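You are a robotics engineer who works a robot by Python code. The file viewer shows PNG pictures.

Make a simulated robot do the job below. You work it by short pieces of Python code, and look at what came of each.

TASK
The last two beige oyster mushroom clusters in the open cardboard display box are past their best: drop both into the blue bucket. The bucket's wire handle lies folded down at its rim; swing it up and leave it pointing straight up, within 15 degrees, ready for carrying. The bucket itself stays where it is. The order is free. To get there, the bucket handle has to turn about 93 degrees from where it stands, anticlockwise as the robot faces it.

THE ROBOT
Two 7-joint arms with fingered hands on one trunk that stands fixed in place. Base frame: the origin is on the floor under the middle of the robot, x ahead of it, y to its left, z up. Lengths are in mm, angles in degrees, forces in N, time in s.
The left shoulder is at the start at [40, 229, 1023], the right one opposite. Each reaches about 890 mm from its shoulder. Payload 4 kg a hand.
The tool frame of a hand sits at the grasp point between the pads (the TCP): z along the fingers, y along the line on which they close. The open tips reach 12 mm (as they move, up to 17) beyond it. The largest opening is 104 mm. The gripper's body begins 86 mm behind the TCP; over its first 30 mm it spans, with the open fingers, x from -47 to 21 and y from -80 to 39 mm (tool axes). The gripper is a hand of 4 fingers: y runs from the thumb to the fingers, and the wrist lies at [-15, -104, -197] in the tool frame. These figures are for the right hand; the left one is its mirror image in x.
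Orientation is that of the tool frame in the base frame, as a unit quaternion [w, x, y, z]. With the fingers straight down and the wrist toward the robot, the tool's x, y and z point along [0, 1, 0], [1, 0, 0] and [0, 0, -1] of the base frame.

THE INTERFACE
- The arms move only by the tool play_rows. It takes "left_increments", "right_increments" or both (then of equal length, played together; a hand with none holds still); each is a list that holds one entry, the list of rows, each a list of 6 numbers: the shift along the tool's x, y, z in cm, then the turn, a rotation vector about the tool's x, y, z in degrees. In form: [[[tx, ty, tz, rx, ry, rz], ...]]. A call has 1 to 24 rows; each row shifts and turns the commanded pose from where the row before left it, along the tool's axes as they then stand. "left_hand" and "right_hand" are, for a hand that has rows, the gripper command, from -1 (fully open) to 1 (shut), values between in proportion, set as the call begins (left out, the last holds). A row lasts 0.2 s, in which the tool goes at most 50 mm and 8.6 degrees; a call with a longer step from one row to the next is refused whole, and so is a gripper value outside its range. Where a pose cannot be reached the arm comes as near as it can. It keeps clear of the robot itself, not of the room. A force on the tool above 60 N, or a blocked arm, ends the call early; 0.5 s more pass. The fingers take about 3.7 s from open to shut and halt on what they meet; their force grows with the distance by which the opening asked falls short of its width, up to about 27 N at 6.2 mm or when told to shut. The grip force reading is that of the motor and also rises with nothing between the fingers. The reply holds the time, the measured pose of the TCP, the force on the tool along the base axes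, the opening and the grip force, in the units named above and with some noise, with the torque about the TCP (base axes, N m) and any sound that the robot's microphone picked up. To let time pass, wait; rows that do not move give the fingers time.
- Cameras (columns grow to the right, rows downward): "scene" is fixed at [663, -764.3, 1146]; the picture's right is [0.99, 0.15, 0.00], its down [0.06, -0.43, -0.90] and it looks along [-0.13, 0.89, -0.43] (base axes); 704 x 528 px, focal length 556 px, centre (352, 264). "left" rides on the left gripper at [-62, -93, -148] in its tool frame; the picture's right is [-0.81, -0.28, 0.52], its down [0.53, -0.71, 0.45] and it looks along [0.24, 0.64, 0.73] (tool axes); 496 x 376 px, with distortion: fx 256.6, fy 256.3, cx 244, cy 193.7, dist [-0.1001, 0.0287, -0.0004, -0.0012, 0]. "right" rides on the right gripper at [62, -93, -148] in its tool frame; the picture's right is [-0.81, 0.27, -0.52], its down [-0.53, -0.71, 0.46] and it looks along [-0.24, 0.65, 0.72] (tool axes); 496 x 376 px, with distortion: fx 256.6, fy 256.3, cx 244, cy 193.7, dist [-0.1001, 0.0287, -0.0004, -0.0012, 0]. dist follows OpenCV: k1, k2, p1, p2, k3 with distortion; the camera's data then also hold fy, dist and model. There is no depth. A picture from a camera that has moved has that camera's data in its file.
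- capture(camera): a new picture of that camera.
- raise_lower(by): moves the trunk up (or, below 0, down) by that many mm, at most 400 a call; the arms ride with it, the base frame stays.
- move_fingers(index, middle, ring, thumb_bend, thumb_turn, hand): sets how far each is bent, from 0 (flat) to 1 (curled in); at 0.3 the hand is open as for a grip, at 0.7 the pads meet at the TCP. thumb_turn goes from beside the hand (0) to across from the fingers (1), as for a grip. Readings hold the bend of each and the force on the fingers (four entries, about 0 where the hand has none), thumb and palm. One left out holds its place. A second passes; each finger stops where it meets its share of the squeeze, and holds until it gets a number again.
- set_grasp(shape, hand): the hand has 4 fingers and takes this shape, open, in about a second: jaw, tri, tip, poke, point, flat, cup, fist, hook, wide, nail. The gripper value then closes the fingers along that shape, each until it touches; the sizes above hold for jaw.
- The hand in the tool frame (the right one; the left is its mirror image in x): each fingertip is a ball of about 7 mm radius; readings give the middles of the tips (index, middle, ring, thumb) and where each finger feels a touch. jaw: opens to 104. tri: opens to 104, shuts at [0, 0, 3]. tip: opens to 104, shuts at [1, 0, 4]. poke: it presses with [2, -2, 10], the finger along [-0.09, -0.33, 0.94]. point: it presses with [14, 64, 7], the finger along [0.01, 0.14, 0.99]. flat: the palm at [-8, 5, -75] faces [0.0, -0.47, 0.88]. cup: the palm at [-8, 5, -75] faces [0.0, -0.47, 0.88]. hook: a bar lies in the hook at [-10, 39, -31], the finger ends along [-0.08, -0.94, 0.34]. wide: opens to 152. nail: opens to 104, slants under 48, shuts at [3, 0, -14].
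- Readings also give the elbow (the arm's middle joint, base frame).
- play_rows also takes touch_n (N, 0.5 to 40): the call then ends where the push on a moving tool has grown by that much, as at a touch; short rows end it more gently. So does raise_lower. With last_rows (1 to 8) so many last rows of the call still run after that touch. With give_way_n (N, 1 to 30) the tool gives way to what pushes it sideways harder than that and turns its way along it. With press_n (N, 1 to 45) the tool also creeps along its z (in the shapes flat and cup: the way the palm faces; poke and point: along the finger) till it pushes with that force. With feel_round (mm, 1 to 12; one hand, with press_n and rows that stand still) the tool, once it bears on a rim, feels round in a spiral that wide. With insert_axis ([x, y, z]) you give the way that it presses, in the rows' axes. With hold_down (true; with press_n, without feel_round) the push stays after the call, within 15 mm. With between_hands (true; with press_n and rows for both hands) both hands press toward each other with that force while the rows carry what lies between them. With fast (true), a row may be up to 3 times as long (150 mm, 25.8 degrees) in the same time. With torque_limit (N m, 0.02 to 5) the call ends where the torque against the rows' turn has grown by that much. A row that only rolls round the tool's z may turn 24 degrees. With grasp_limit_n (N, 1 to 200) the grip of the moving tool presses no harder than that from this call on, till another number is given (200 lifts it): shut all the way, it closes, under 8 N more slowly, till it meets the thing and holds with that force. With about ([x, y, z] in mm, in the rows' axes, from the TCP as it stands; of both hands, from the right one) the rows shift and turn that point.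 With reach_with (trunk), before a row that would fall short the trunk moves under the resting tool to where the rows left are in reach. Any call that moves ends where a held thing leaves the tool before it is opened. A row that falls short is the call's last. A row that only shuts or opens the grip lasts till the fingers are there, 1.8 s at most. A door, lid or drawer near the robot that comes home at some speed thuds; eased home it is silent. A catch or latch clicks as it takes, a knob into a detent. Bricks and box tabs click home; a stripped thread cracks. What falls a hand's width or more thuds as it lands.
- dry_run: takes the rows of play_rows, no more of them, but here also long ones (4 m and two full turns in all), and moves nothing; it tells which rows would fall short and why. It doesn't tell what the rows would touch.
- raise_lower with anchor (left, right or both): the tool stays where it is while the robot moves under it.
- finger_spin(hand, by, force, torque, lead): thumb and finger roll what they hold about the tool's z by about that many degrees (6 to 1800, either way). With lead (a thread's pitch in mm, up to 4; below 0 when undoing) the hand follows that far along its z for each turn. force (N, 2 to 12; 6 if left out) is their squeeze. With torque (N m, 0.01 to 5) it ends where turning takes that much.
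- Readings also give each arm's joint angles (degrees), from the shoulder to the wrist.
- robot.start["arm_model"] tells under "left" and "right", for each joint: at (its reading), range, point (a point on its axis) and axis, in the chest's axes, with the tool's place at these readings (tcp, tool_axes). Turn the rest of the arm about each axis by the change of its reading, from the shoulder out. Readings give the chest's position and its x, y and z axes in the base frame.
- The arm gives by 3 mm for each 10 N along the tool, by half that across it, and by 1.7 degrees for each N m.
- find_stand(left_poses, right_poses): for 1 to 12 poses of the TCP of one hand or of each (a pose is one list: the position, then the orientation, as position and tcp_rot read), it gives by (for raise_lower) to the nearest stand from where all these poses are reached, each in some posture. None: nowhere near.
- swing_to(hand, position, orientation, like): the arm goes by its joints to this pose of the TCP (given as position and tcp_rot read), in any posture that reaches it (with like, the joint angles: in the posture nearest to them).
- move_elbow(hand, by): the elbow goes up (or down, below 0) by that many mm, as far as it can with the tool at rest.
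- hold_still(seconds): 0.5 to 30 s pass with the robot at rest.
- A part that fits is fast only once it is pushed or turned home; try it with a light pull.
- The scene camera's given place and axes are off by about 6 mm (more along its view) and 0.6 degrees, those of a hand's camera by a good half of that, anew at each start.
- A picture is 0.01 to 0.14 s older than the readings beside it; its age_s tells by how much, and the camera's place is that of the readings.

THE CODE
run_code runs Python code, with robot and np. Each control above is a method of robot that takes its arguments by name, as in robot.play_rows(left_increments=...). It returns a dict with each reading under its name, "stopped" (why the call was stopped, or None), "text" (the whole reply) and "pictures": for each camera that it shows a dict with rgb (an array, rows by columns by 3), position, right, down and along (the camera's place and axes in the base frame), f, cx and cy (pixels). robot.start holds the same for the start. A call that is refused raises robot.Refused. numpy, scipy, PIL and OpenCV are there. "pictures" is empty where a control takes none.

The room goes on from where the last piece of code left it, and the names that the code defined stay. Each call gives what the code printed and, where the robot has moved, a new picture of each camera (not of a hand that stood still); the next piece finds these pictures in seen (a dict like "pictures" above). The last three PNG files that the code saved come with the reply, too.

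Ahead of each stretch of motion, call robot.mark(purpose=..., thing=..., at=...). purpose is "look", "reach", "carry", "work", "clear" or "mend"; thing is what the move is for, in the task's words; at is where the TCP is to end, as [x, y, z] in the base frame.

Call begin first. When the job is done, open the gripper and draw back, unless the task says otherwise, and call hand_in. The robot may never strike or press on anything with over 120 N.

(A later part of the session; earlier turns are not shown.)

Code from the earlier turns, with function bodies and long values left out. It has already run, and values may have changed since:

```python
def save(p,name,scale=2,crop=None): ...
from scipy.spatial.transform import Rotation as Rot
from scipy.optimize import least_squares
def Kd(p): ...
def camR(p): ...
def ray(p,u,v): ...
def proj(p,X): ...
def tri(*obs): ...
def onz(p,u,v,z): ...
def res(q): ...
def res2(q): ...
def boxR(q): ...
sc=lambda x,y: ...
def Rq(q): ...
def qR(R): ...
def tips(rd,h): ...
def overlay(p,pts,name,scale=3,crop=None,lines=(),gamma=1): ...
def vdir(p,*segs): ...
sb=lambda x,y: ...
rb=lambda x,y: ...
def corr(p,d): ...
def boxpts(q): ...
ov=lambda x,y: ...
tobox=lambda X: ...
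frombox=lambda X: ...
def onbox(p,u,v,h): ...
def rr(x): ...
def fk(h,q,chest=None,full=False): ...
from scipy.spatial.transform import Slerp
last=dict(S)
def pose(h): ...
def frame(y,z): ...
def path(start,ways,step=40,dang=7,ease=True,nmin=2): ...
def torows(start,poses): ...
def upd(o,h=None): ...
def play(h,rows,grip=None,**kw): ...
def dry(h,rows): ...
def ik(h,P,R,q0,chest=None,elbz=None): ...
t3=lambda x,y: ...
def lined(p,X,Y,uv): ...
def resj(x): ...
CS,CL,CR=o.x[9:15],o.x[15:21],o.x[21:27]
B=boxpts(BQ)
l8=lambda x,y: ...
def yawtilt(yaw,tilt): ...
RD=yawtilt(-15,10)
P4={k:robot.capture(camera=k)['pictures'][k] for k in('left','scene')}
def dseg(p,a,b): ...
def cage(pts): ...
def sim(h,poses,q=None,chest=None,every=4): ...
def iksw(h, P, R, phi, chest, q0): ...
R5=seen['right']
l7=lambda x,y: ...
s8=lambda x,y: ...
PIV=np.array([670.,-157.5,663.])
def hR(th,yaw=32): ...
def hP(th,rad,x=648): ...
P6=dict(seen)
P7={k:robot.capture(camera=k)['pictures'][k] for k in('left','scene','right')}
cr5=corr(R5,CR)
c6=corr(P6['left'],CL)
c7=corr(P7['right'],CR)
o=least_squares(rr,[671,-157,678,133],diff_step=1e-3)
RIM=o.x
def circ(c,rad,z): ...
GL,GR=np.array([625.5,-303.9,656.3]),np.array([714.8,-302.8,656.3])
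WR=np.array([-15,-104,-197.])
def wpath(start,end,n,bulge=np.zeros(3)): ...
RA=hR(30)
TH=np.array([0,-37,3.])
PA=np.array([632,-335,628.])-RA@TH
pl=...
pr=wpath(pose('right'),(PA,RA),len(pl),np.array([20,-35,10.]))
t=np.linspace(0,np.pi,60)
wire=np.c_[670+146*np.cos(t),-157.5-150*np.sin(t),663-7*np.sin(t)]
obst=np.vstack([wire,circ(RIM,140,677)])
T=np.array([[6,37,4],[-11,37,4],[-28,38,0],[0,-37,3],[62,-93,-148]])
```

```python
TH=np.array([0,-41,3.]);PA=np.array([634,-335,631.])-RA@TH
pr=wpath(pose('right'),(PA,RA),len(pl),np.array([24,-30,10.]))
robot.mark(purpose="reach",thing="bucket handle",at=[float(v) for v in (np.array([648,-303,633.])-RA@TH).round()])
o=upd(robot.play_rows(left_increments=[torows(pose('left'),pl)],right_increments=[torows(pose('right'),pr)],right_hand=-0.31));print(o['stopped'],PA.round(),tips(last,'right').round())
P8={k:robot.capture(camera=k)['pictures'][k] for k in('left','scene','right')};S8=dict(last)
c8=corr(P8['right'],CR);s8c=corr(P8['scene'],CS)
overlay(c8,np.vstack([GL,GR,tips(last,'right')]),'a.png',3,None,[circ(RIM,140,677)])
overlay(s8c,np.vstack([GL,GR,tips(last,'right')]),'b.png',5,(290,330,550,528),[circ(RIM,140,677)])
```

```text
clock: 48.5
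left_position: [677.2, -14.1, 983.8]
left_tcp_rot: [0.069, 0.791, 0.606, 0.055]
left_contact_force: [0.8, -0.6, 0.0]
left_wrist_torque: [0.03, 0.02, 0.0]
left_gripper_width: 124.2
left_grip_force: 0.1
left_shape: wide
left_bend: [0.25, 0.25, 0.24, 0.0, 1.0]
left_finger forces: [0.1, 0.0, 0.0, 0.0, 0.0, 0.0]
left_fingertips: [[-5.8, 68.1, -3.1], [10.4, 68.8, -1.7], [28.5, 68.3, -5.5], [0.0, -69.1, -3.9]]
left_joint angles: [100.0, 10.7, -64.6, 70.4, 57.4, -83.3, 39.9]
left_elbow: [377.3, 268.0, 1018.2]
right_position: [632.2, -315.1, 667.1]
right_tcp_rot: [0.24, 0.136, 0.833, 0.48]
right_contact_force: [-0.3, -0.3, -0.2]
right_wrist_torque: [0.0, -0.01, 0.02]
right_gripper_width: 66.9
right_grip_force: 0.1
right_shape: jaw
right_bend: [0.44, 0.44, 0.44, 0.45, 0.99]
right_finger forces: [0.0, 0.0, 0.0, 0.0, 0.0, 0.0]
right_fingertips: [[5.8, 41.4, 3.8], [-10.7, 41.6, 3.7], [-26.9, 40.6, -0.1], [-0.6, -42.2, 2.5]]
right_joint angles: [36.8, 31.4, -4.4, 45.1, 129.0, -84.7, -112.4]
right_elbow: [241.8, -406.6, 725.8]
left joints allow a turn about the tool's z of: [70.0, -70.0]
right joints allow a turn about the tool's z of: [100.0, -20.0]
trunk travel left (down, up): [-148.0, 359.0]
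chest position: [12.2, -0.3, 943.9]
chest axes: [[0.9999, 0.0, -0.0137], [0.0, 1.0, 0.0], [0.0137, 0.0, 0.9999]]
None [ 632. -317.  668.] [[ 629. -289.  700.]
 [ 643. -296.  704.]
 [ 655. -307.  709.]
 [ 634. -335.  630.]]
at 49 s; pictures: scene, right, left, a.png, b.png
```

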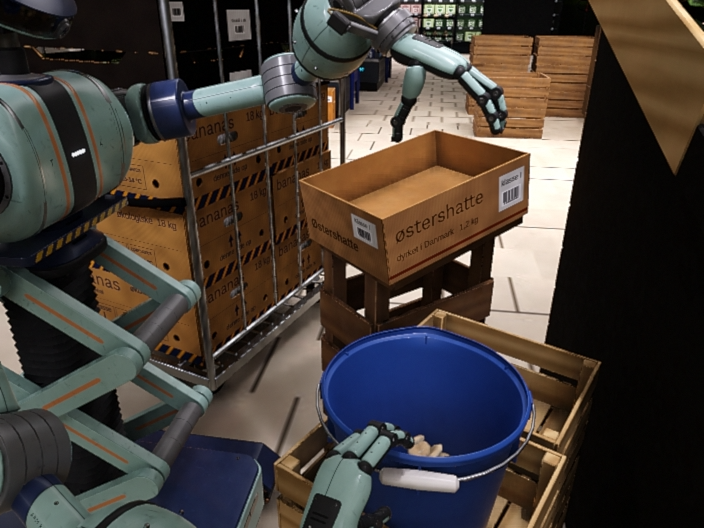

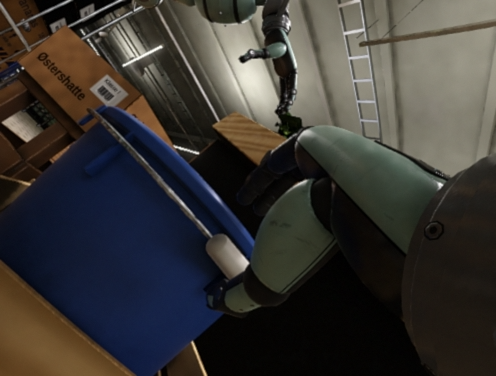

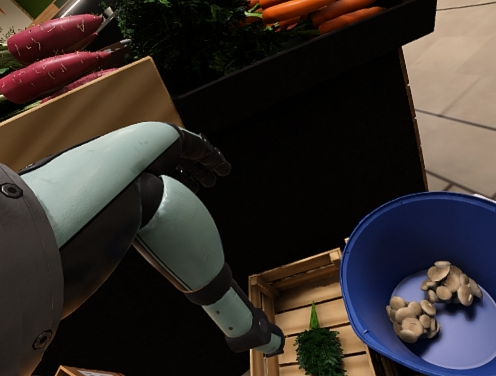

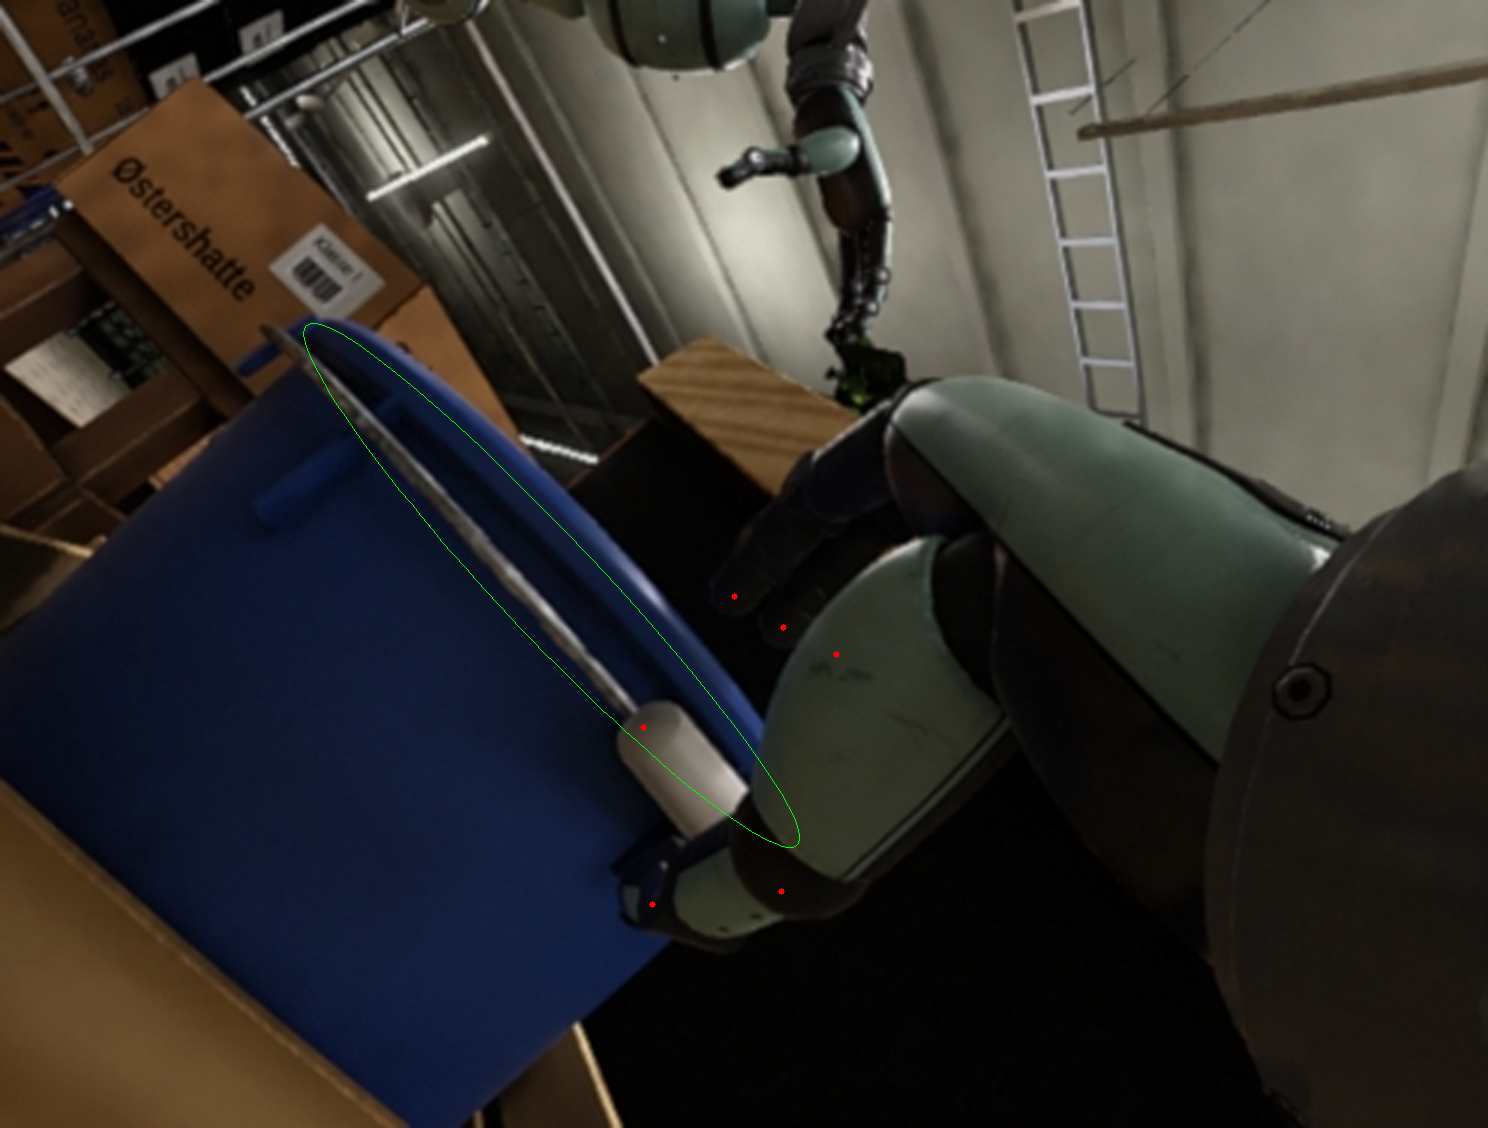

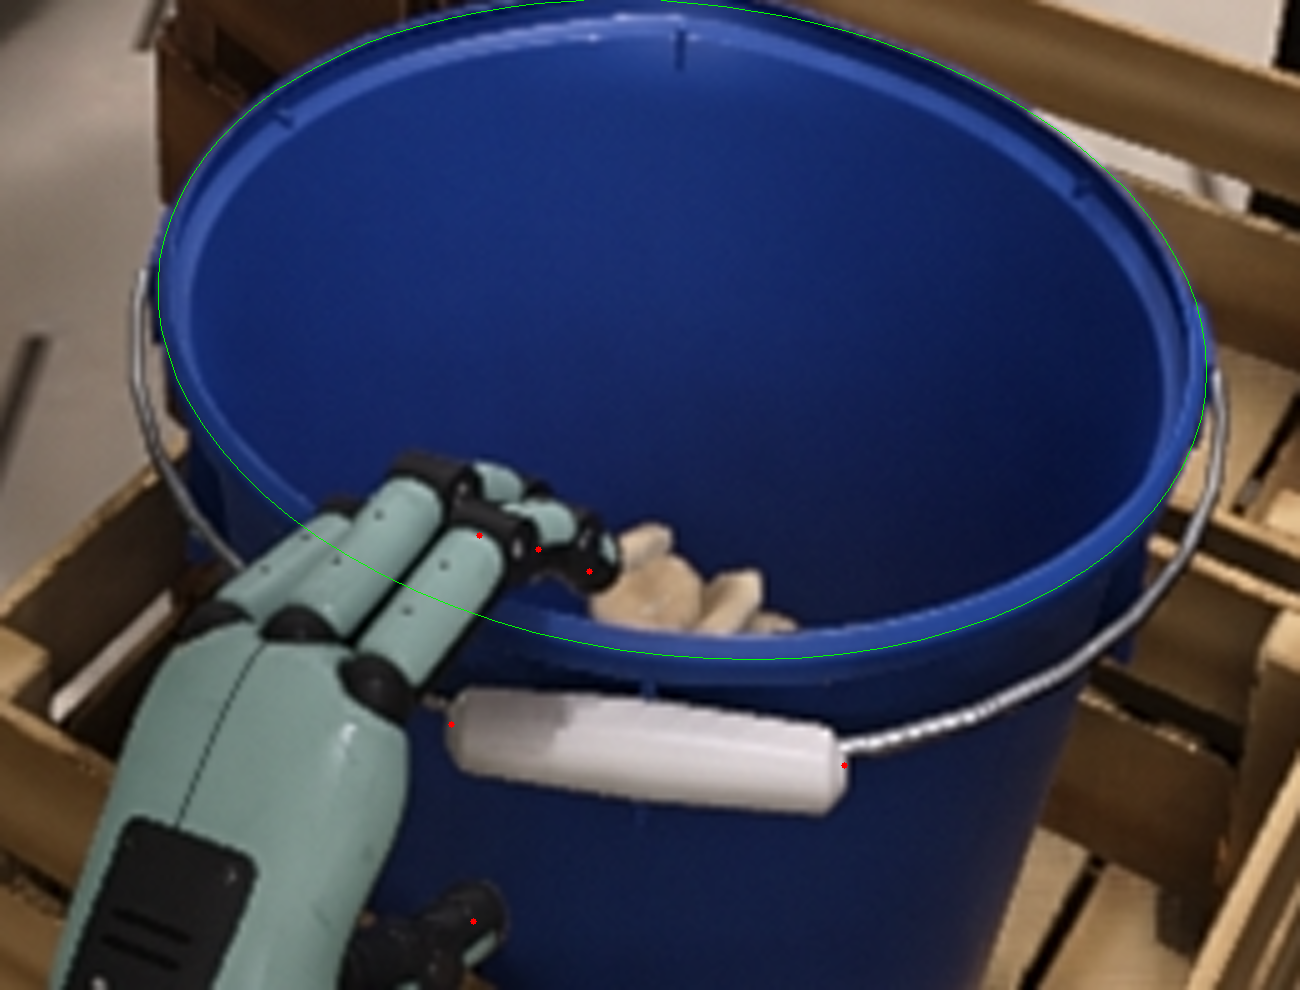

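```python
TH=np.array([-0.3,-41.8,2.7])
tw=[(640,-322,631),(645,-311,632.5),(648,-305.5,637),(648,-306,647),(648,-307,658),(648,-307.5,669),(648,-307.5,680),(648,-305.5,690)]
pp=[(np.array(t,float)-RA@TH,RA) for t in tw]+[(hP(30,144,647),RA)]
robot.mark(purpose="work",thing="bucket handle",at=[float(v) for v in hP(90,144).round()])
st=((pose('right')[0]+PA)/2,pose('right')[1]);st=pose('right')
o=play('right',torows(st,pp),touch_n=6);print(o['stopped'],pp[-1][0].round(),tips(last,'right').round())
P9={k:robot.capture(camera=k)['pictures'][k] for k in('scene','right')}
overlay(corr(P9['right'],CR),tips(last,'right'),'a.png',3,None,[circ(RIM,140,677),[hP(t,146,625.5) for t in range(-3,91,3)]],gamma=.7)
overlay(corr(P9['scene'],CS),tips(last,'right'),'b.png',5,(290,300,550,528),[circ(RIM,140,677),[hP(t,145.5,714.8) for t in range(-3,91,3)]])
```

```text
clock: 52.8
right_position: [648.3, -284.7, 735.0]
right_tcp_rot: [0.238, 0.14, 0.831, 0.483]
right_contact_force: [0.4, -0.1, -1.1]
right_wrist_torque: [0.01, 0.01, 0.0]
right_gripper_width: 71.3
right_grip_force: 0.0
right_shape: jaw
right_bend: [0.44, 0.44, 0.44, 0.42, 0.99]
right_finger forces: [0.1, 0.0, 0.0, 0.1, 0.4, 0.0]
right_fingertips: [[5.8, 41.4, 3.8], [-10.7, 41.6, 3.7], [-26.9, 40.6, -0.1], [-0.6, -42.2, 2.5]]
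right_touch: [-, -, -, [-1.6, -35.3, 3.9]]
right_joint angles: [36.4, 32.2, -5.4, 59.6, 128.7, -74.9, -101.3]
right_elbow: [239.9, -414.0, 724.9]
right joints allow a turn about the tool's z of: [70.0, -80.0]
trunk travel left (down, up): [-148.0, 359.0]
chest position: [12.3, -0.3, 943.8]
chest axes: [[0.9999, 0.0, -0.0138], [0.0, 1.0, 0.0001], [0.0138, -0.0001, 0.9999]]
None [ 647. -282.  735.] [[ 646. -259.  768.]
 [ 659. -266.  772.]
 [ 671. -277.  777.]
 [ 650. -304.  697.]]
at 53 s; pictures: scene, right, a.png, b.png
```

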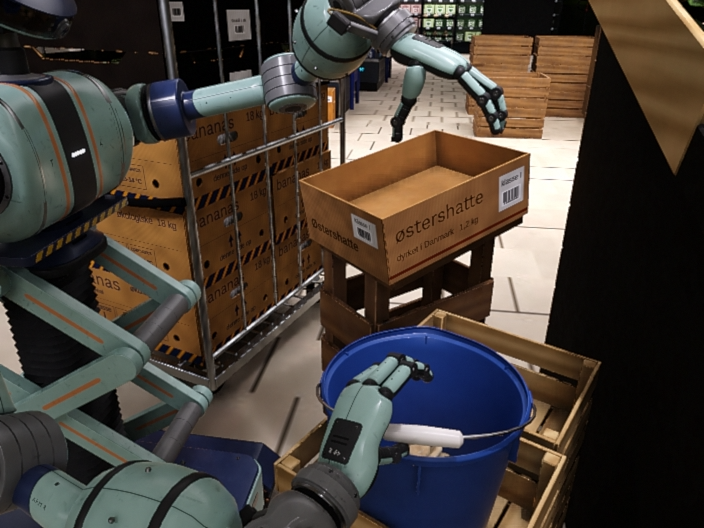

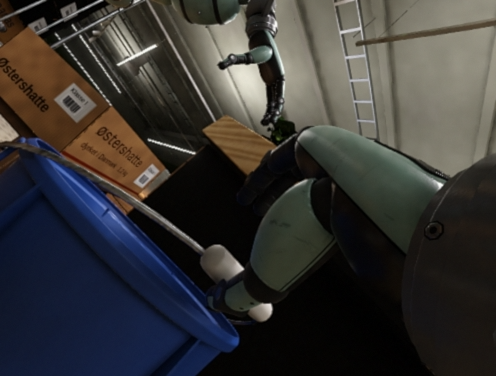

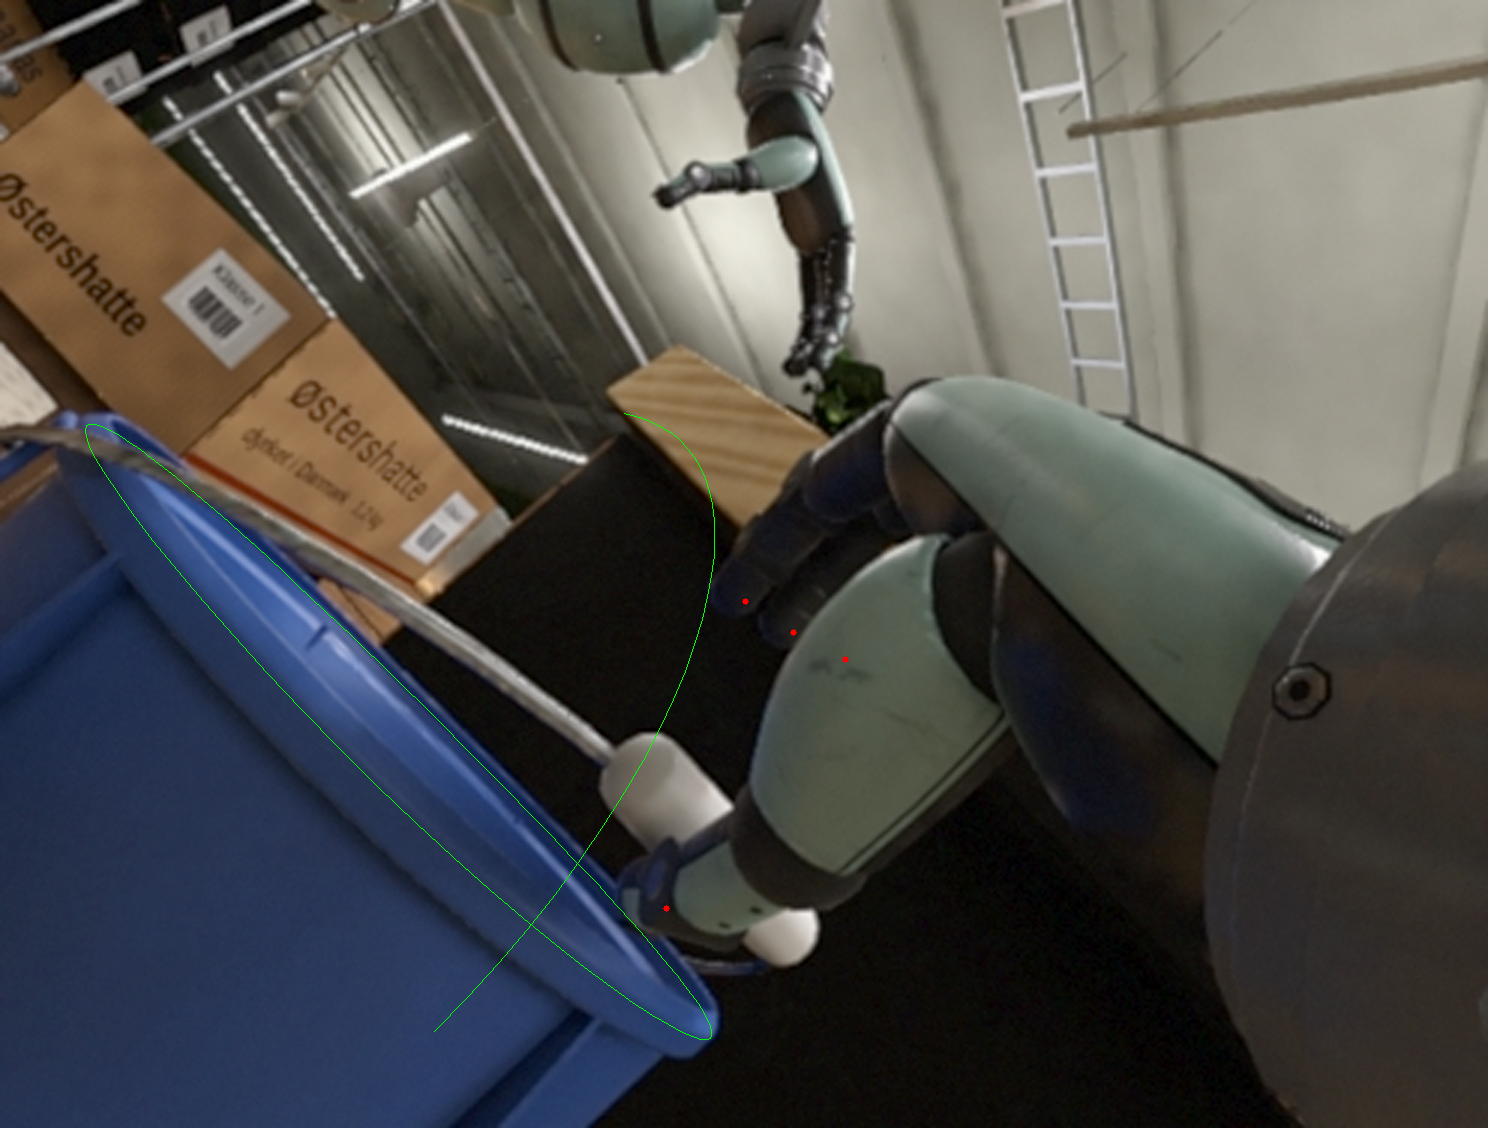

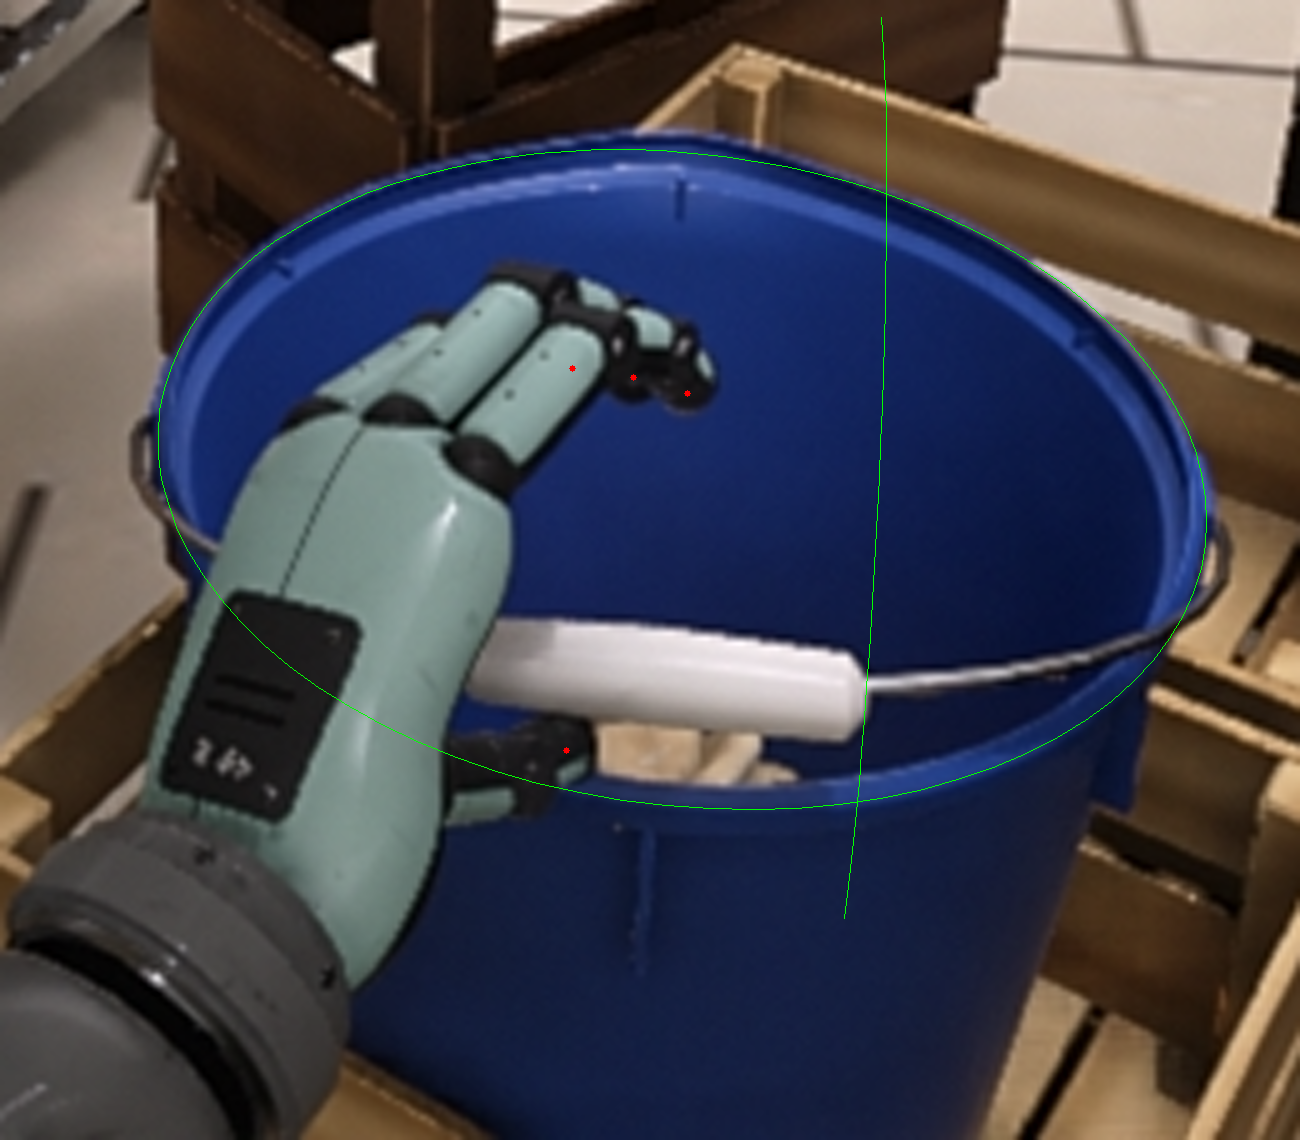

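```python
st=(np.array([647.7,-284.3,735.4]),pose('right')[1])
ths=[31.5,34,37,40,43,46,49,52,55,58,61,64,67,69]
pp=[(hP(t,max(142,145-i),647),hR(t)) for i,t in enumerate(ths)]
dry('right',torows(st,pp+[(hP(t,142,647),hR(t)) for t in(75,82,90,96)]))
o=play('right',torows(st,pp),grip=1,grasp_limit_n=4);print(o['stopped'],pp[-1][0].round(),tips(last,'right').round())
P10={k:robot.capture(camera=k)['pictures'][k] for k in('scene','right','left')}
overlay(corr(P10['right'],CR),tips(last,'right'),'a.png',3,None,[circ(RIM,140,677),[hP(t,146,625.5) for t in range(30,91,3)]],gamma=.7)
overlay(corr(P10['scene'],CS),tips(last,'right'),'b.png',4,(270,230,550,528),[circ(RIM,140,677),[hP(t,145.5,714.8) for t in range(-3,91,3)]])
```

```text
every row is in reach
right fingertips at the last pose, as now bent (base frame): [[644.0, -102.0, 793.0], [658.0, -101.0, 802.0], [670.0, -100.0, 814.0], [648.0, -184.0, 806.0]]
clock: 56.7
right_position: [646.5, -207.5, 794.0]
right_tcp_rot: [0.27, 0.048, 0.946, 0.174]
right_contact_force: [-0.2, -1.4, -0.2]
right_wrist_torque: [-0.04, 0.0, 0.01]
right_gripper_width: 43.1
right_grip_force: 4.5
right_shape: jaw
right_bend: [0.72, 0.7, 0.72, 0.35, 0.99]
right_finger forces: [0.0, 0.1, 0.1, 0.0, 0.3, 0.0]
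right_fingertips: [[5.6, 0.8, 3.4], [-11.3, 6.2, 3.3], [-27.0, 0.0, -0.1], [-0.7, -45.3, 4.1]]
right_touch: [-, -, -, [0.1, -37.6, -0.9]]
right_joint angles: [51.6, 41.6, -28.3, 86.8, 97.2, -65.6, -73.3]
right_elbow: [265.7, -445.9, 795.8]
right joints allow a turn about the tool's z of: [200.0, -130.0]
trunk travel left (down, up): [-148.0, 359.0]
chest position: [12.3, -0.3, 943.5]
chest axes: [[0.9999, 0.0, -0.0138], [0.0, 1.0, 0.0001], [0.0138, -0.0001, 0.9999]]
None [ 647. -208.  796.] [[ 644. -205.  789.]
 [ 658. -203.  799.]
 [ 669. -213.  807.]
 [ 649. -249.  775.]]
at 58 s; pictures: scene, right, a.png, b.png
```

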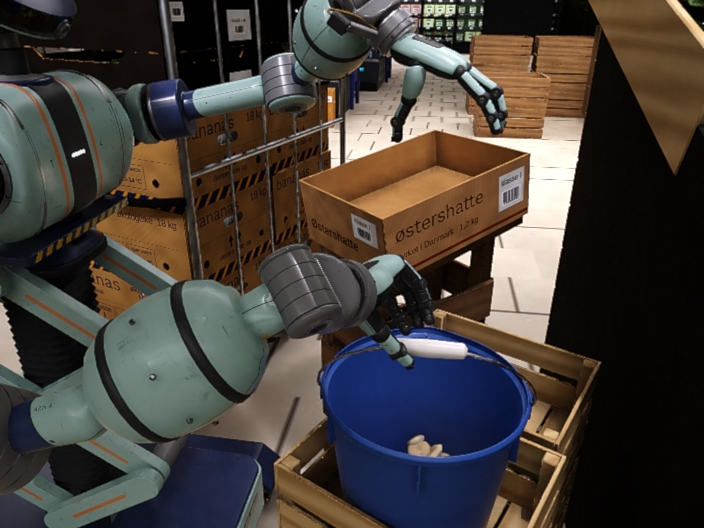

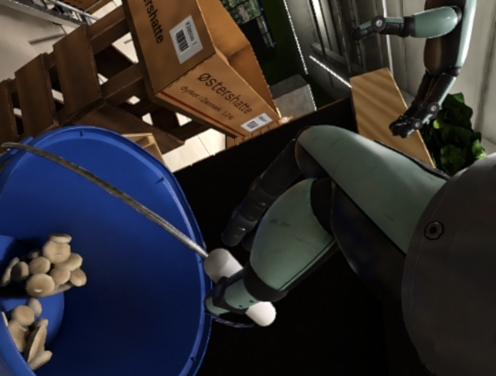

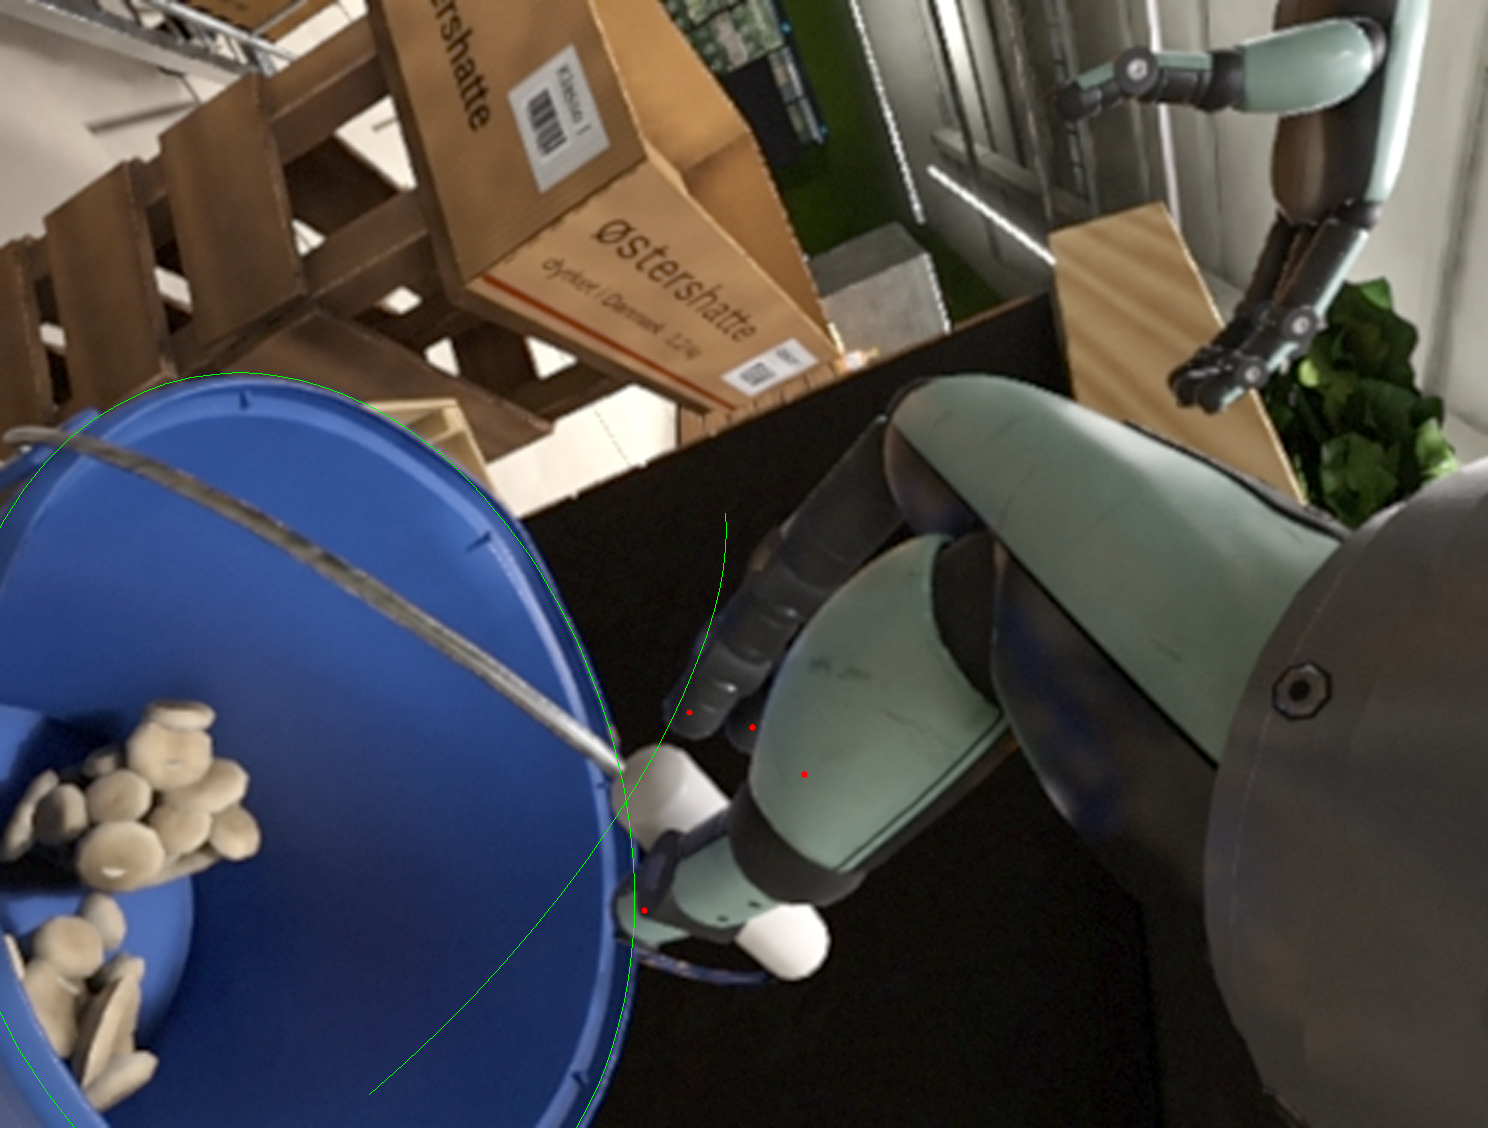

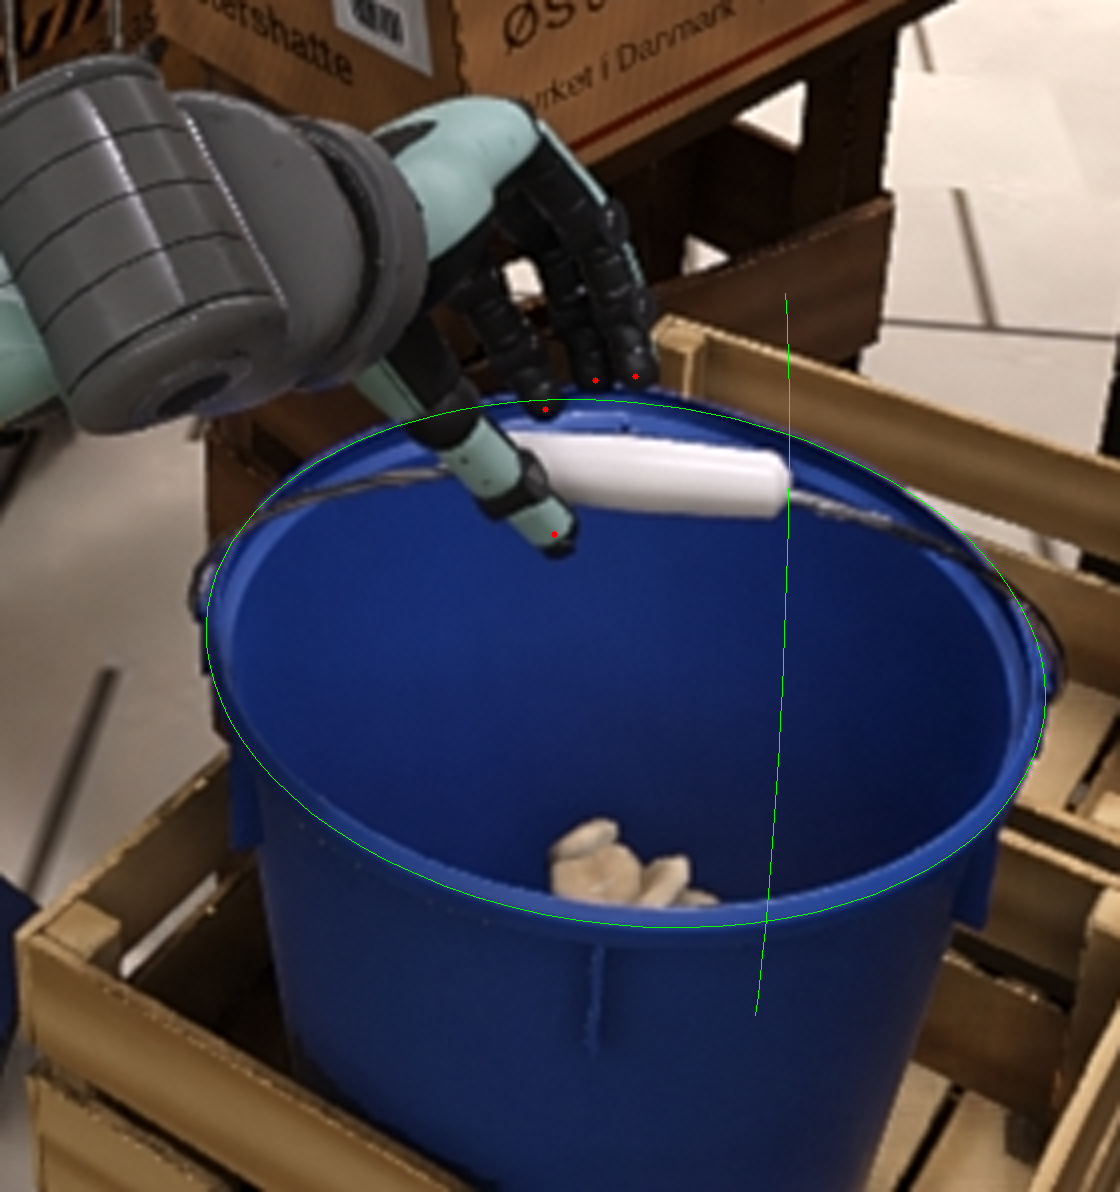

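```python
def ang(p,uv,x):
    o_,d=ray(p,*uv);ts=np.arange(-5,130,.1);U=proj(p,np.array([hP(t,146,x) for t in ts]));e=np.linalg.norm(U-uv,axis=1);return ts[e.argmin()].round(1),e.min().round(1)
print(ang(corr(P10['scene'],CS),(270+790/4-.4,230+485/4-.4),714.8))
st=(np.array([646.8,-207.8,795.]),hR(69));a0=58.3;g=hR(69).T@(hP(a0,146,647)-st[0]);print(g)
u=np.array([.05,.14,.24,.34,.44,.54,.64,.73,.81,.88,.94,.98,1])
pp=[(hP(a0+(90-a0)*x,146,647)-hR(69+21*x)@g,hR(69+21*x)) for x in u]
robot.mark(purpose="work",thing="bucket handle",at=[float(v) for v in pp[-1][0].round()])
o=play('right',torows(st,pp),grip=-0.48);print(o['stopped'],pp[-1][0].round(),tips(last,'right').round())
P11={k:robot.capture(camera=k)['pictures'][k] for k in('scene','right','left')}
t=np.linspace(0,np.pi,60)
def bail(a): return np.c_[670+146*np.cos(t),PIV[1]-150*np.sin(t)*np.cos(np.radians(a)),PIV[2]+150*np.sin(t)*np.sin(np.radians(a))]
overlay(corr(P11['right'],CR),[hP(90,146,625.5)],'a.png',3,None,[circ(RIM,140,677),bail(90)],gamma=.7)
overlay(corr(P11['scene'],CS),[hP(a,146,714.8) for a in(75,90,105)],'b.png',4,(270,200,550,498),[circ(RIM,140,677)])
```

```text
(np.float64(58.8), np.float64(0.3))
[ -1.33699215 -27.45279973  -1.76221873]
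clock: 60.8
right_position: [645.4, -129.5, 806.9]
right_tcp_rot: [0.274, 0.0, 0.962, 0.0]
right_contact_force: [0.1, 0.3, -0.1]
right_wrist_torque: [-0.01, -0.03, 0.03]
right_gripper_width: 77.1
right_grip_force: 0.2
right_shape: jaw
right_bend: [0.41, 0.41, 0.4, 0.4, 0.99]
right_finger forces: [0.0, 0.0, 0.0, 0.1, 0.1, 0.1]
right_fingertips: [[6.4, 45.2, 3.9], [-10.7, 44.5, 4.4], [-27.6, 46.0, -0.2], [0.4, -46.7, 3.4]]
right_joint angles: [65.5, 33.8, -43.5, 91.7, 76.1, -73.9, -56.8]
right_elbow: [320.9, -401.1, 836.9]
right joints allow a turn about the tool's z of: [190.0, -130.0]
trunk travel left (down, up): [-148.0, 359.0]
chest position: [12.3, -0.2, 943.5]
chest axes: [[0.9999, 0.0, -0.0138], [0.0, 1.0, 0.0], [0.0138, 0.0, 0.9999]]
None [ 647. -130.  807.] [[ 642.  -84.  800.]
 [ 657.  -85.  809.]
 [ 669.  -84.  822.]
 [ 647. -176.  804.]]
at 61 s; pictures: scene, right, a.png, b.png
```

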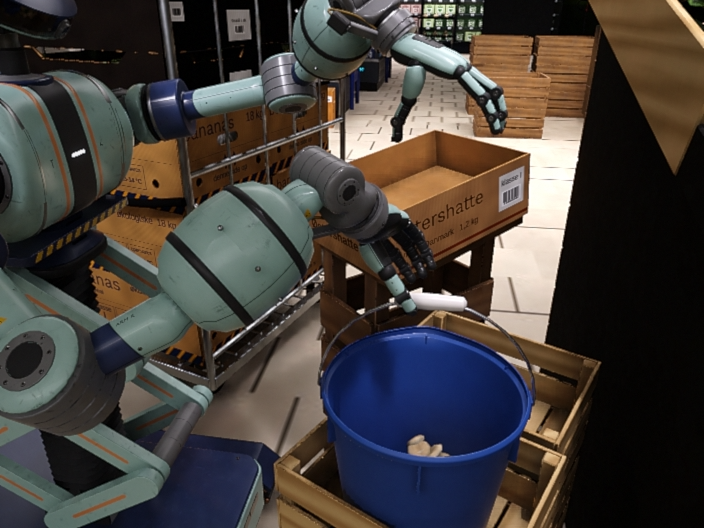

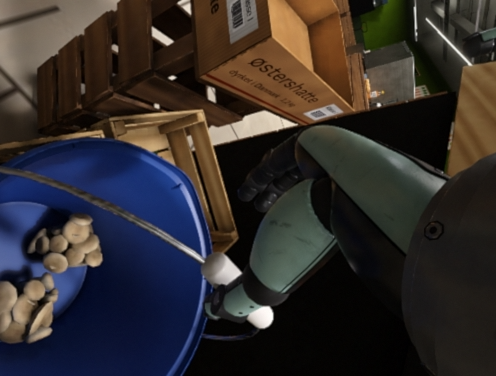

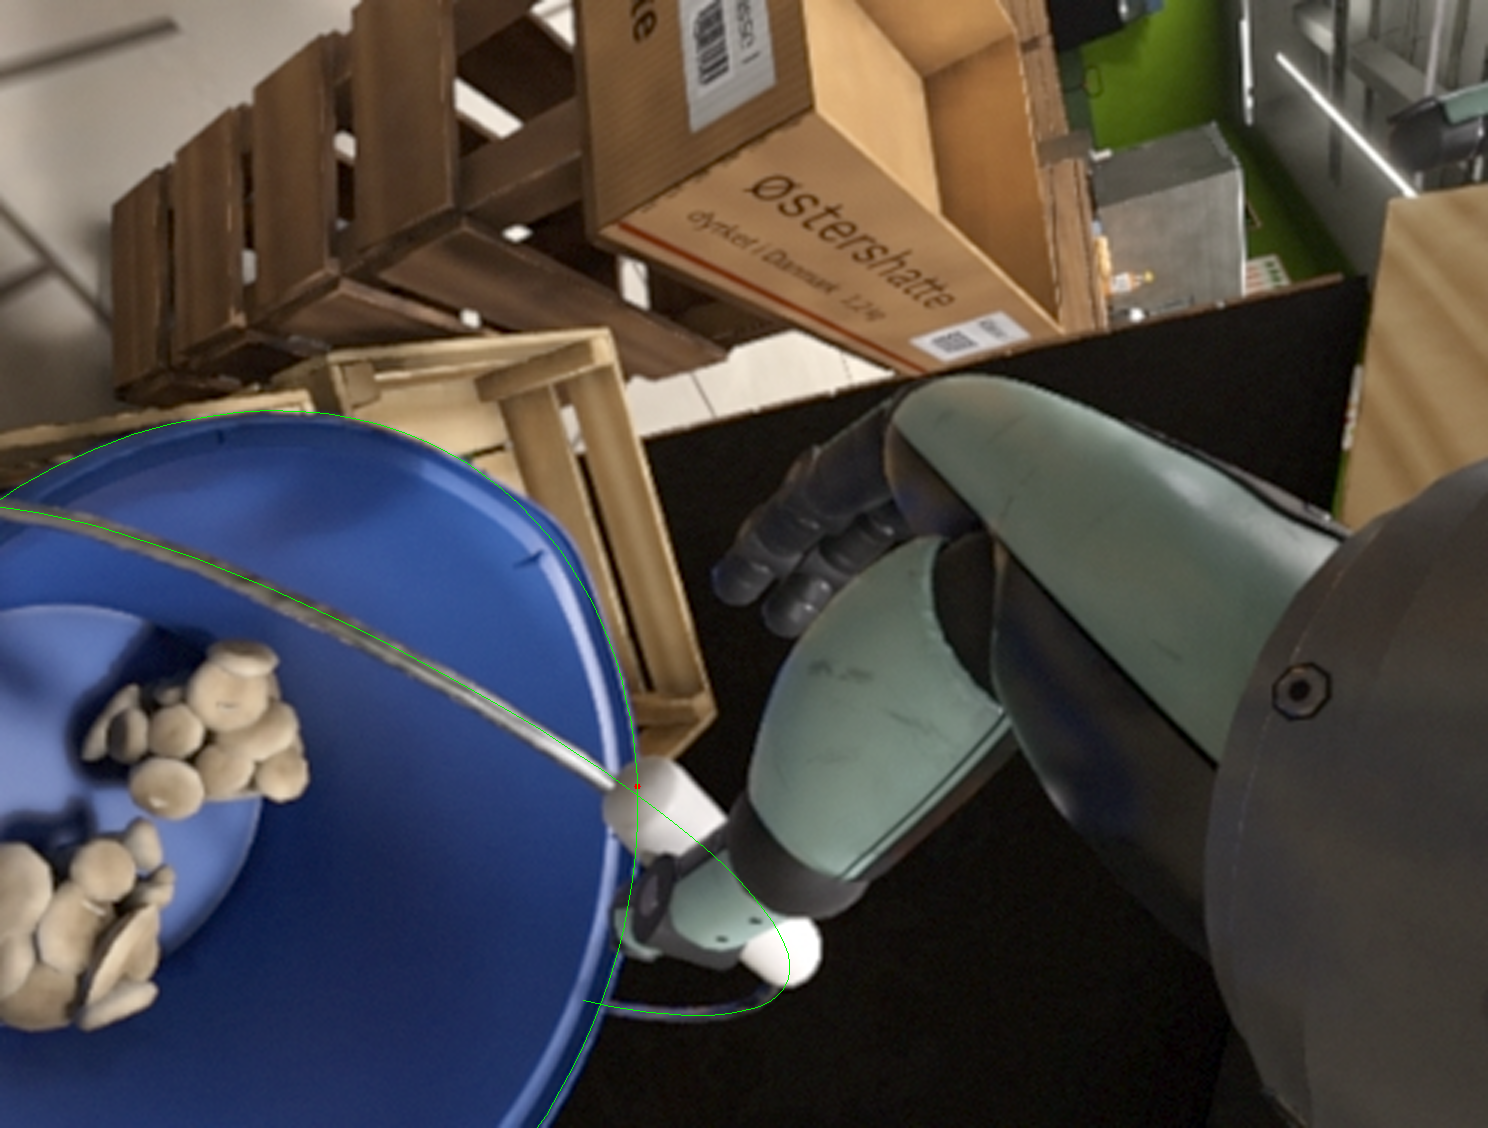

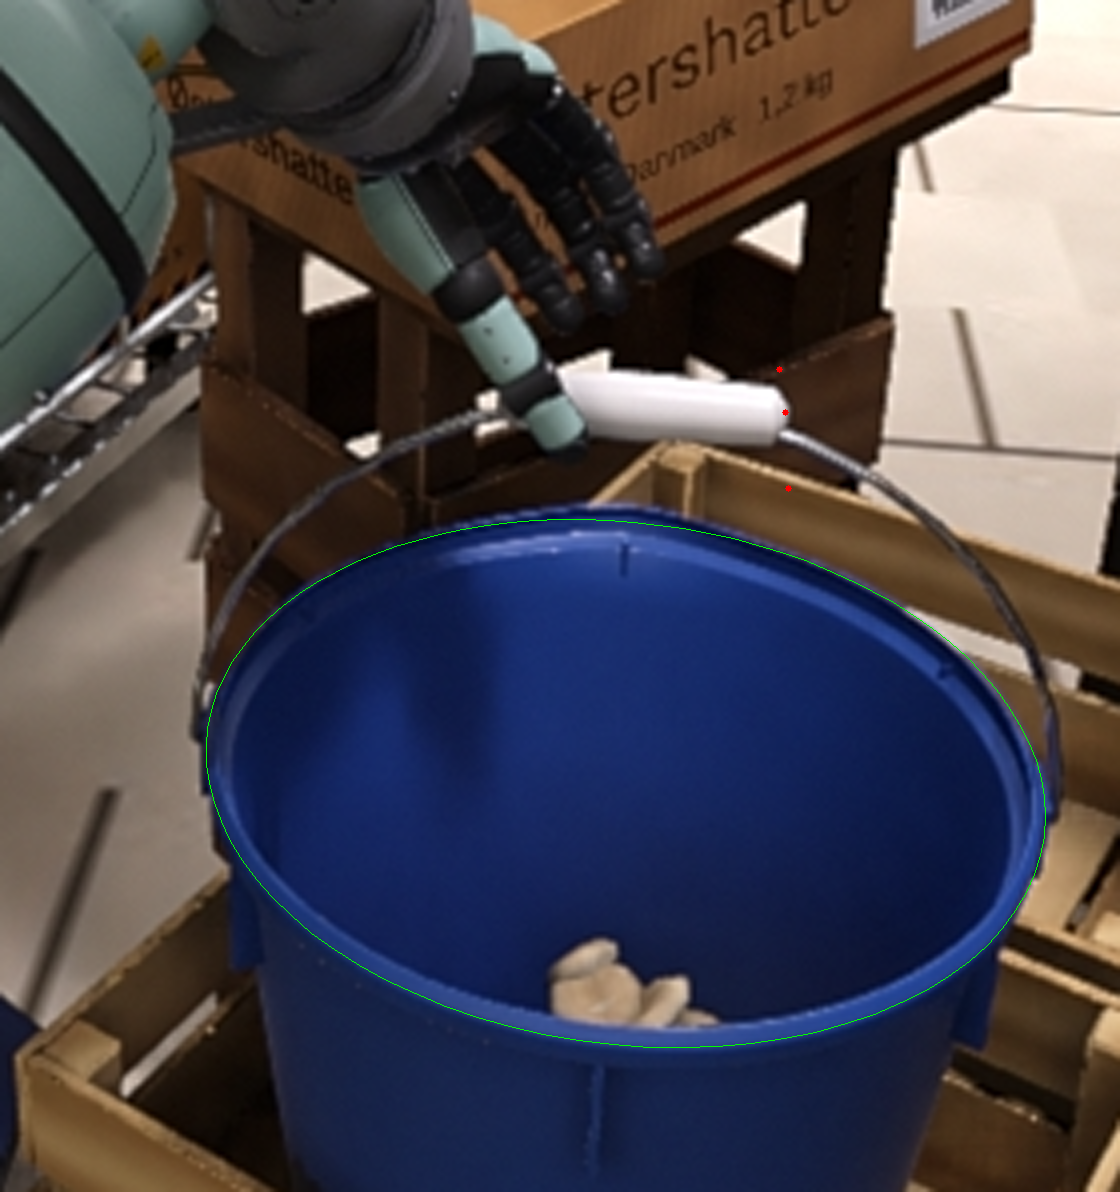

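```python
Re=hR(90);E=np.array([550,-245,920.])
pp=[(np.array([645,-137,809.]),Re),(np.array([641,-147,820.]),Re)]
pp+=path(pp[-1],[(np.array([625,-158,855.]),Re),(np.array([598,-182,888.]),Re),(E,Re)],step=30)
q=sim('right',pp,every=3)
robot.mark(purpose="clear",thing="bucket handle",at=[float(v) for v in E])
o=play('right',torows(pose('right'),pp),grip=-1);print(o['stopped'])
P12={k:robot.capture(camera=k)['pictures'][k] for k in('scene','right','left')}
overlay(corr(P12['right'],CR),[],'a.png',3,None,[circ(RIM,140,677),bail(75),bail(90),bail(105)],gamma=.7)
overlay(corr(P12['scene'],CS),[hP(a,146,714.8) for a in(75,90,105)]+[B[k] for k in 'ABCD'],'b.png',3,(250,100,620,528),[circ(RIM,140,677)])
```

```text
2 [ 636. -150.  834.] [ 67.  36. -42.  93.  79. -77. -57.] 0.0 elb [ 314. -417.  851.] wr [ 531. -256. 1015.] cage 683
5 [ 591. -190.  894.] [ 70.  43. -37. 100.  86. -83. -53.] 0.0 elb [ 295. -451.  877.] wr [ 486. -295. 1076.] cage 683
8 [ 550. -245.  920.] [ 69.  52. -31. 104.  94. -87. -54.] 0.0 elb [ 259. -489.  887.] wr [ 445. -350. 1102.] cage 683
clock: 63.1
right_position: [552.4, -246.2, 919.3]
right_tcp_rot: [0.275, -0.001, 0.961, 0.0]
right_contact_force: [0.3, 0.0, -0.1]
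right_wrist_torque: [0.02, 0.05, 0.0]
right_gripper_width: 98.1
right_grip_force: 0.1
right_shape: jaw
right_bend: [0.31, 0.3, 0.3, 0.33, 0.97]
right_finger forces: [0.1, 0.0, 0.1, 0.0, 0.0, 0.1]
right_fingertips: [[5.7, 57.1, 3.7], [-11.1, 59.1, 3.5], [-27.4, 60.7, 0.5], [0.8, -59.4, 1.0]]
right_joint angles: [69.3, 52.3, -31.8, 104.8, 93.8, -85.6, -54.2]
right_elbow: [259.2, -490.9, 888.6]
right joints allow a turn about the tool's z of: [190.0, -140.0]
trunk travel left (down, up): [-148.0, 359.0]
chest position: [12.3, -0.2, 943.7]
chest axes: [[0.9999, 0.0, -0.0138], [0.0, 1.0, 0.0], [0.0138, 0.0, 0.9999]]
None
at 63 s; pictures: scene, right, a.png, b.png
```

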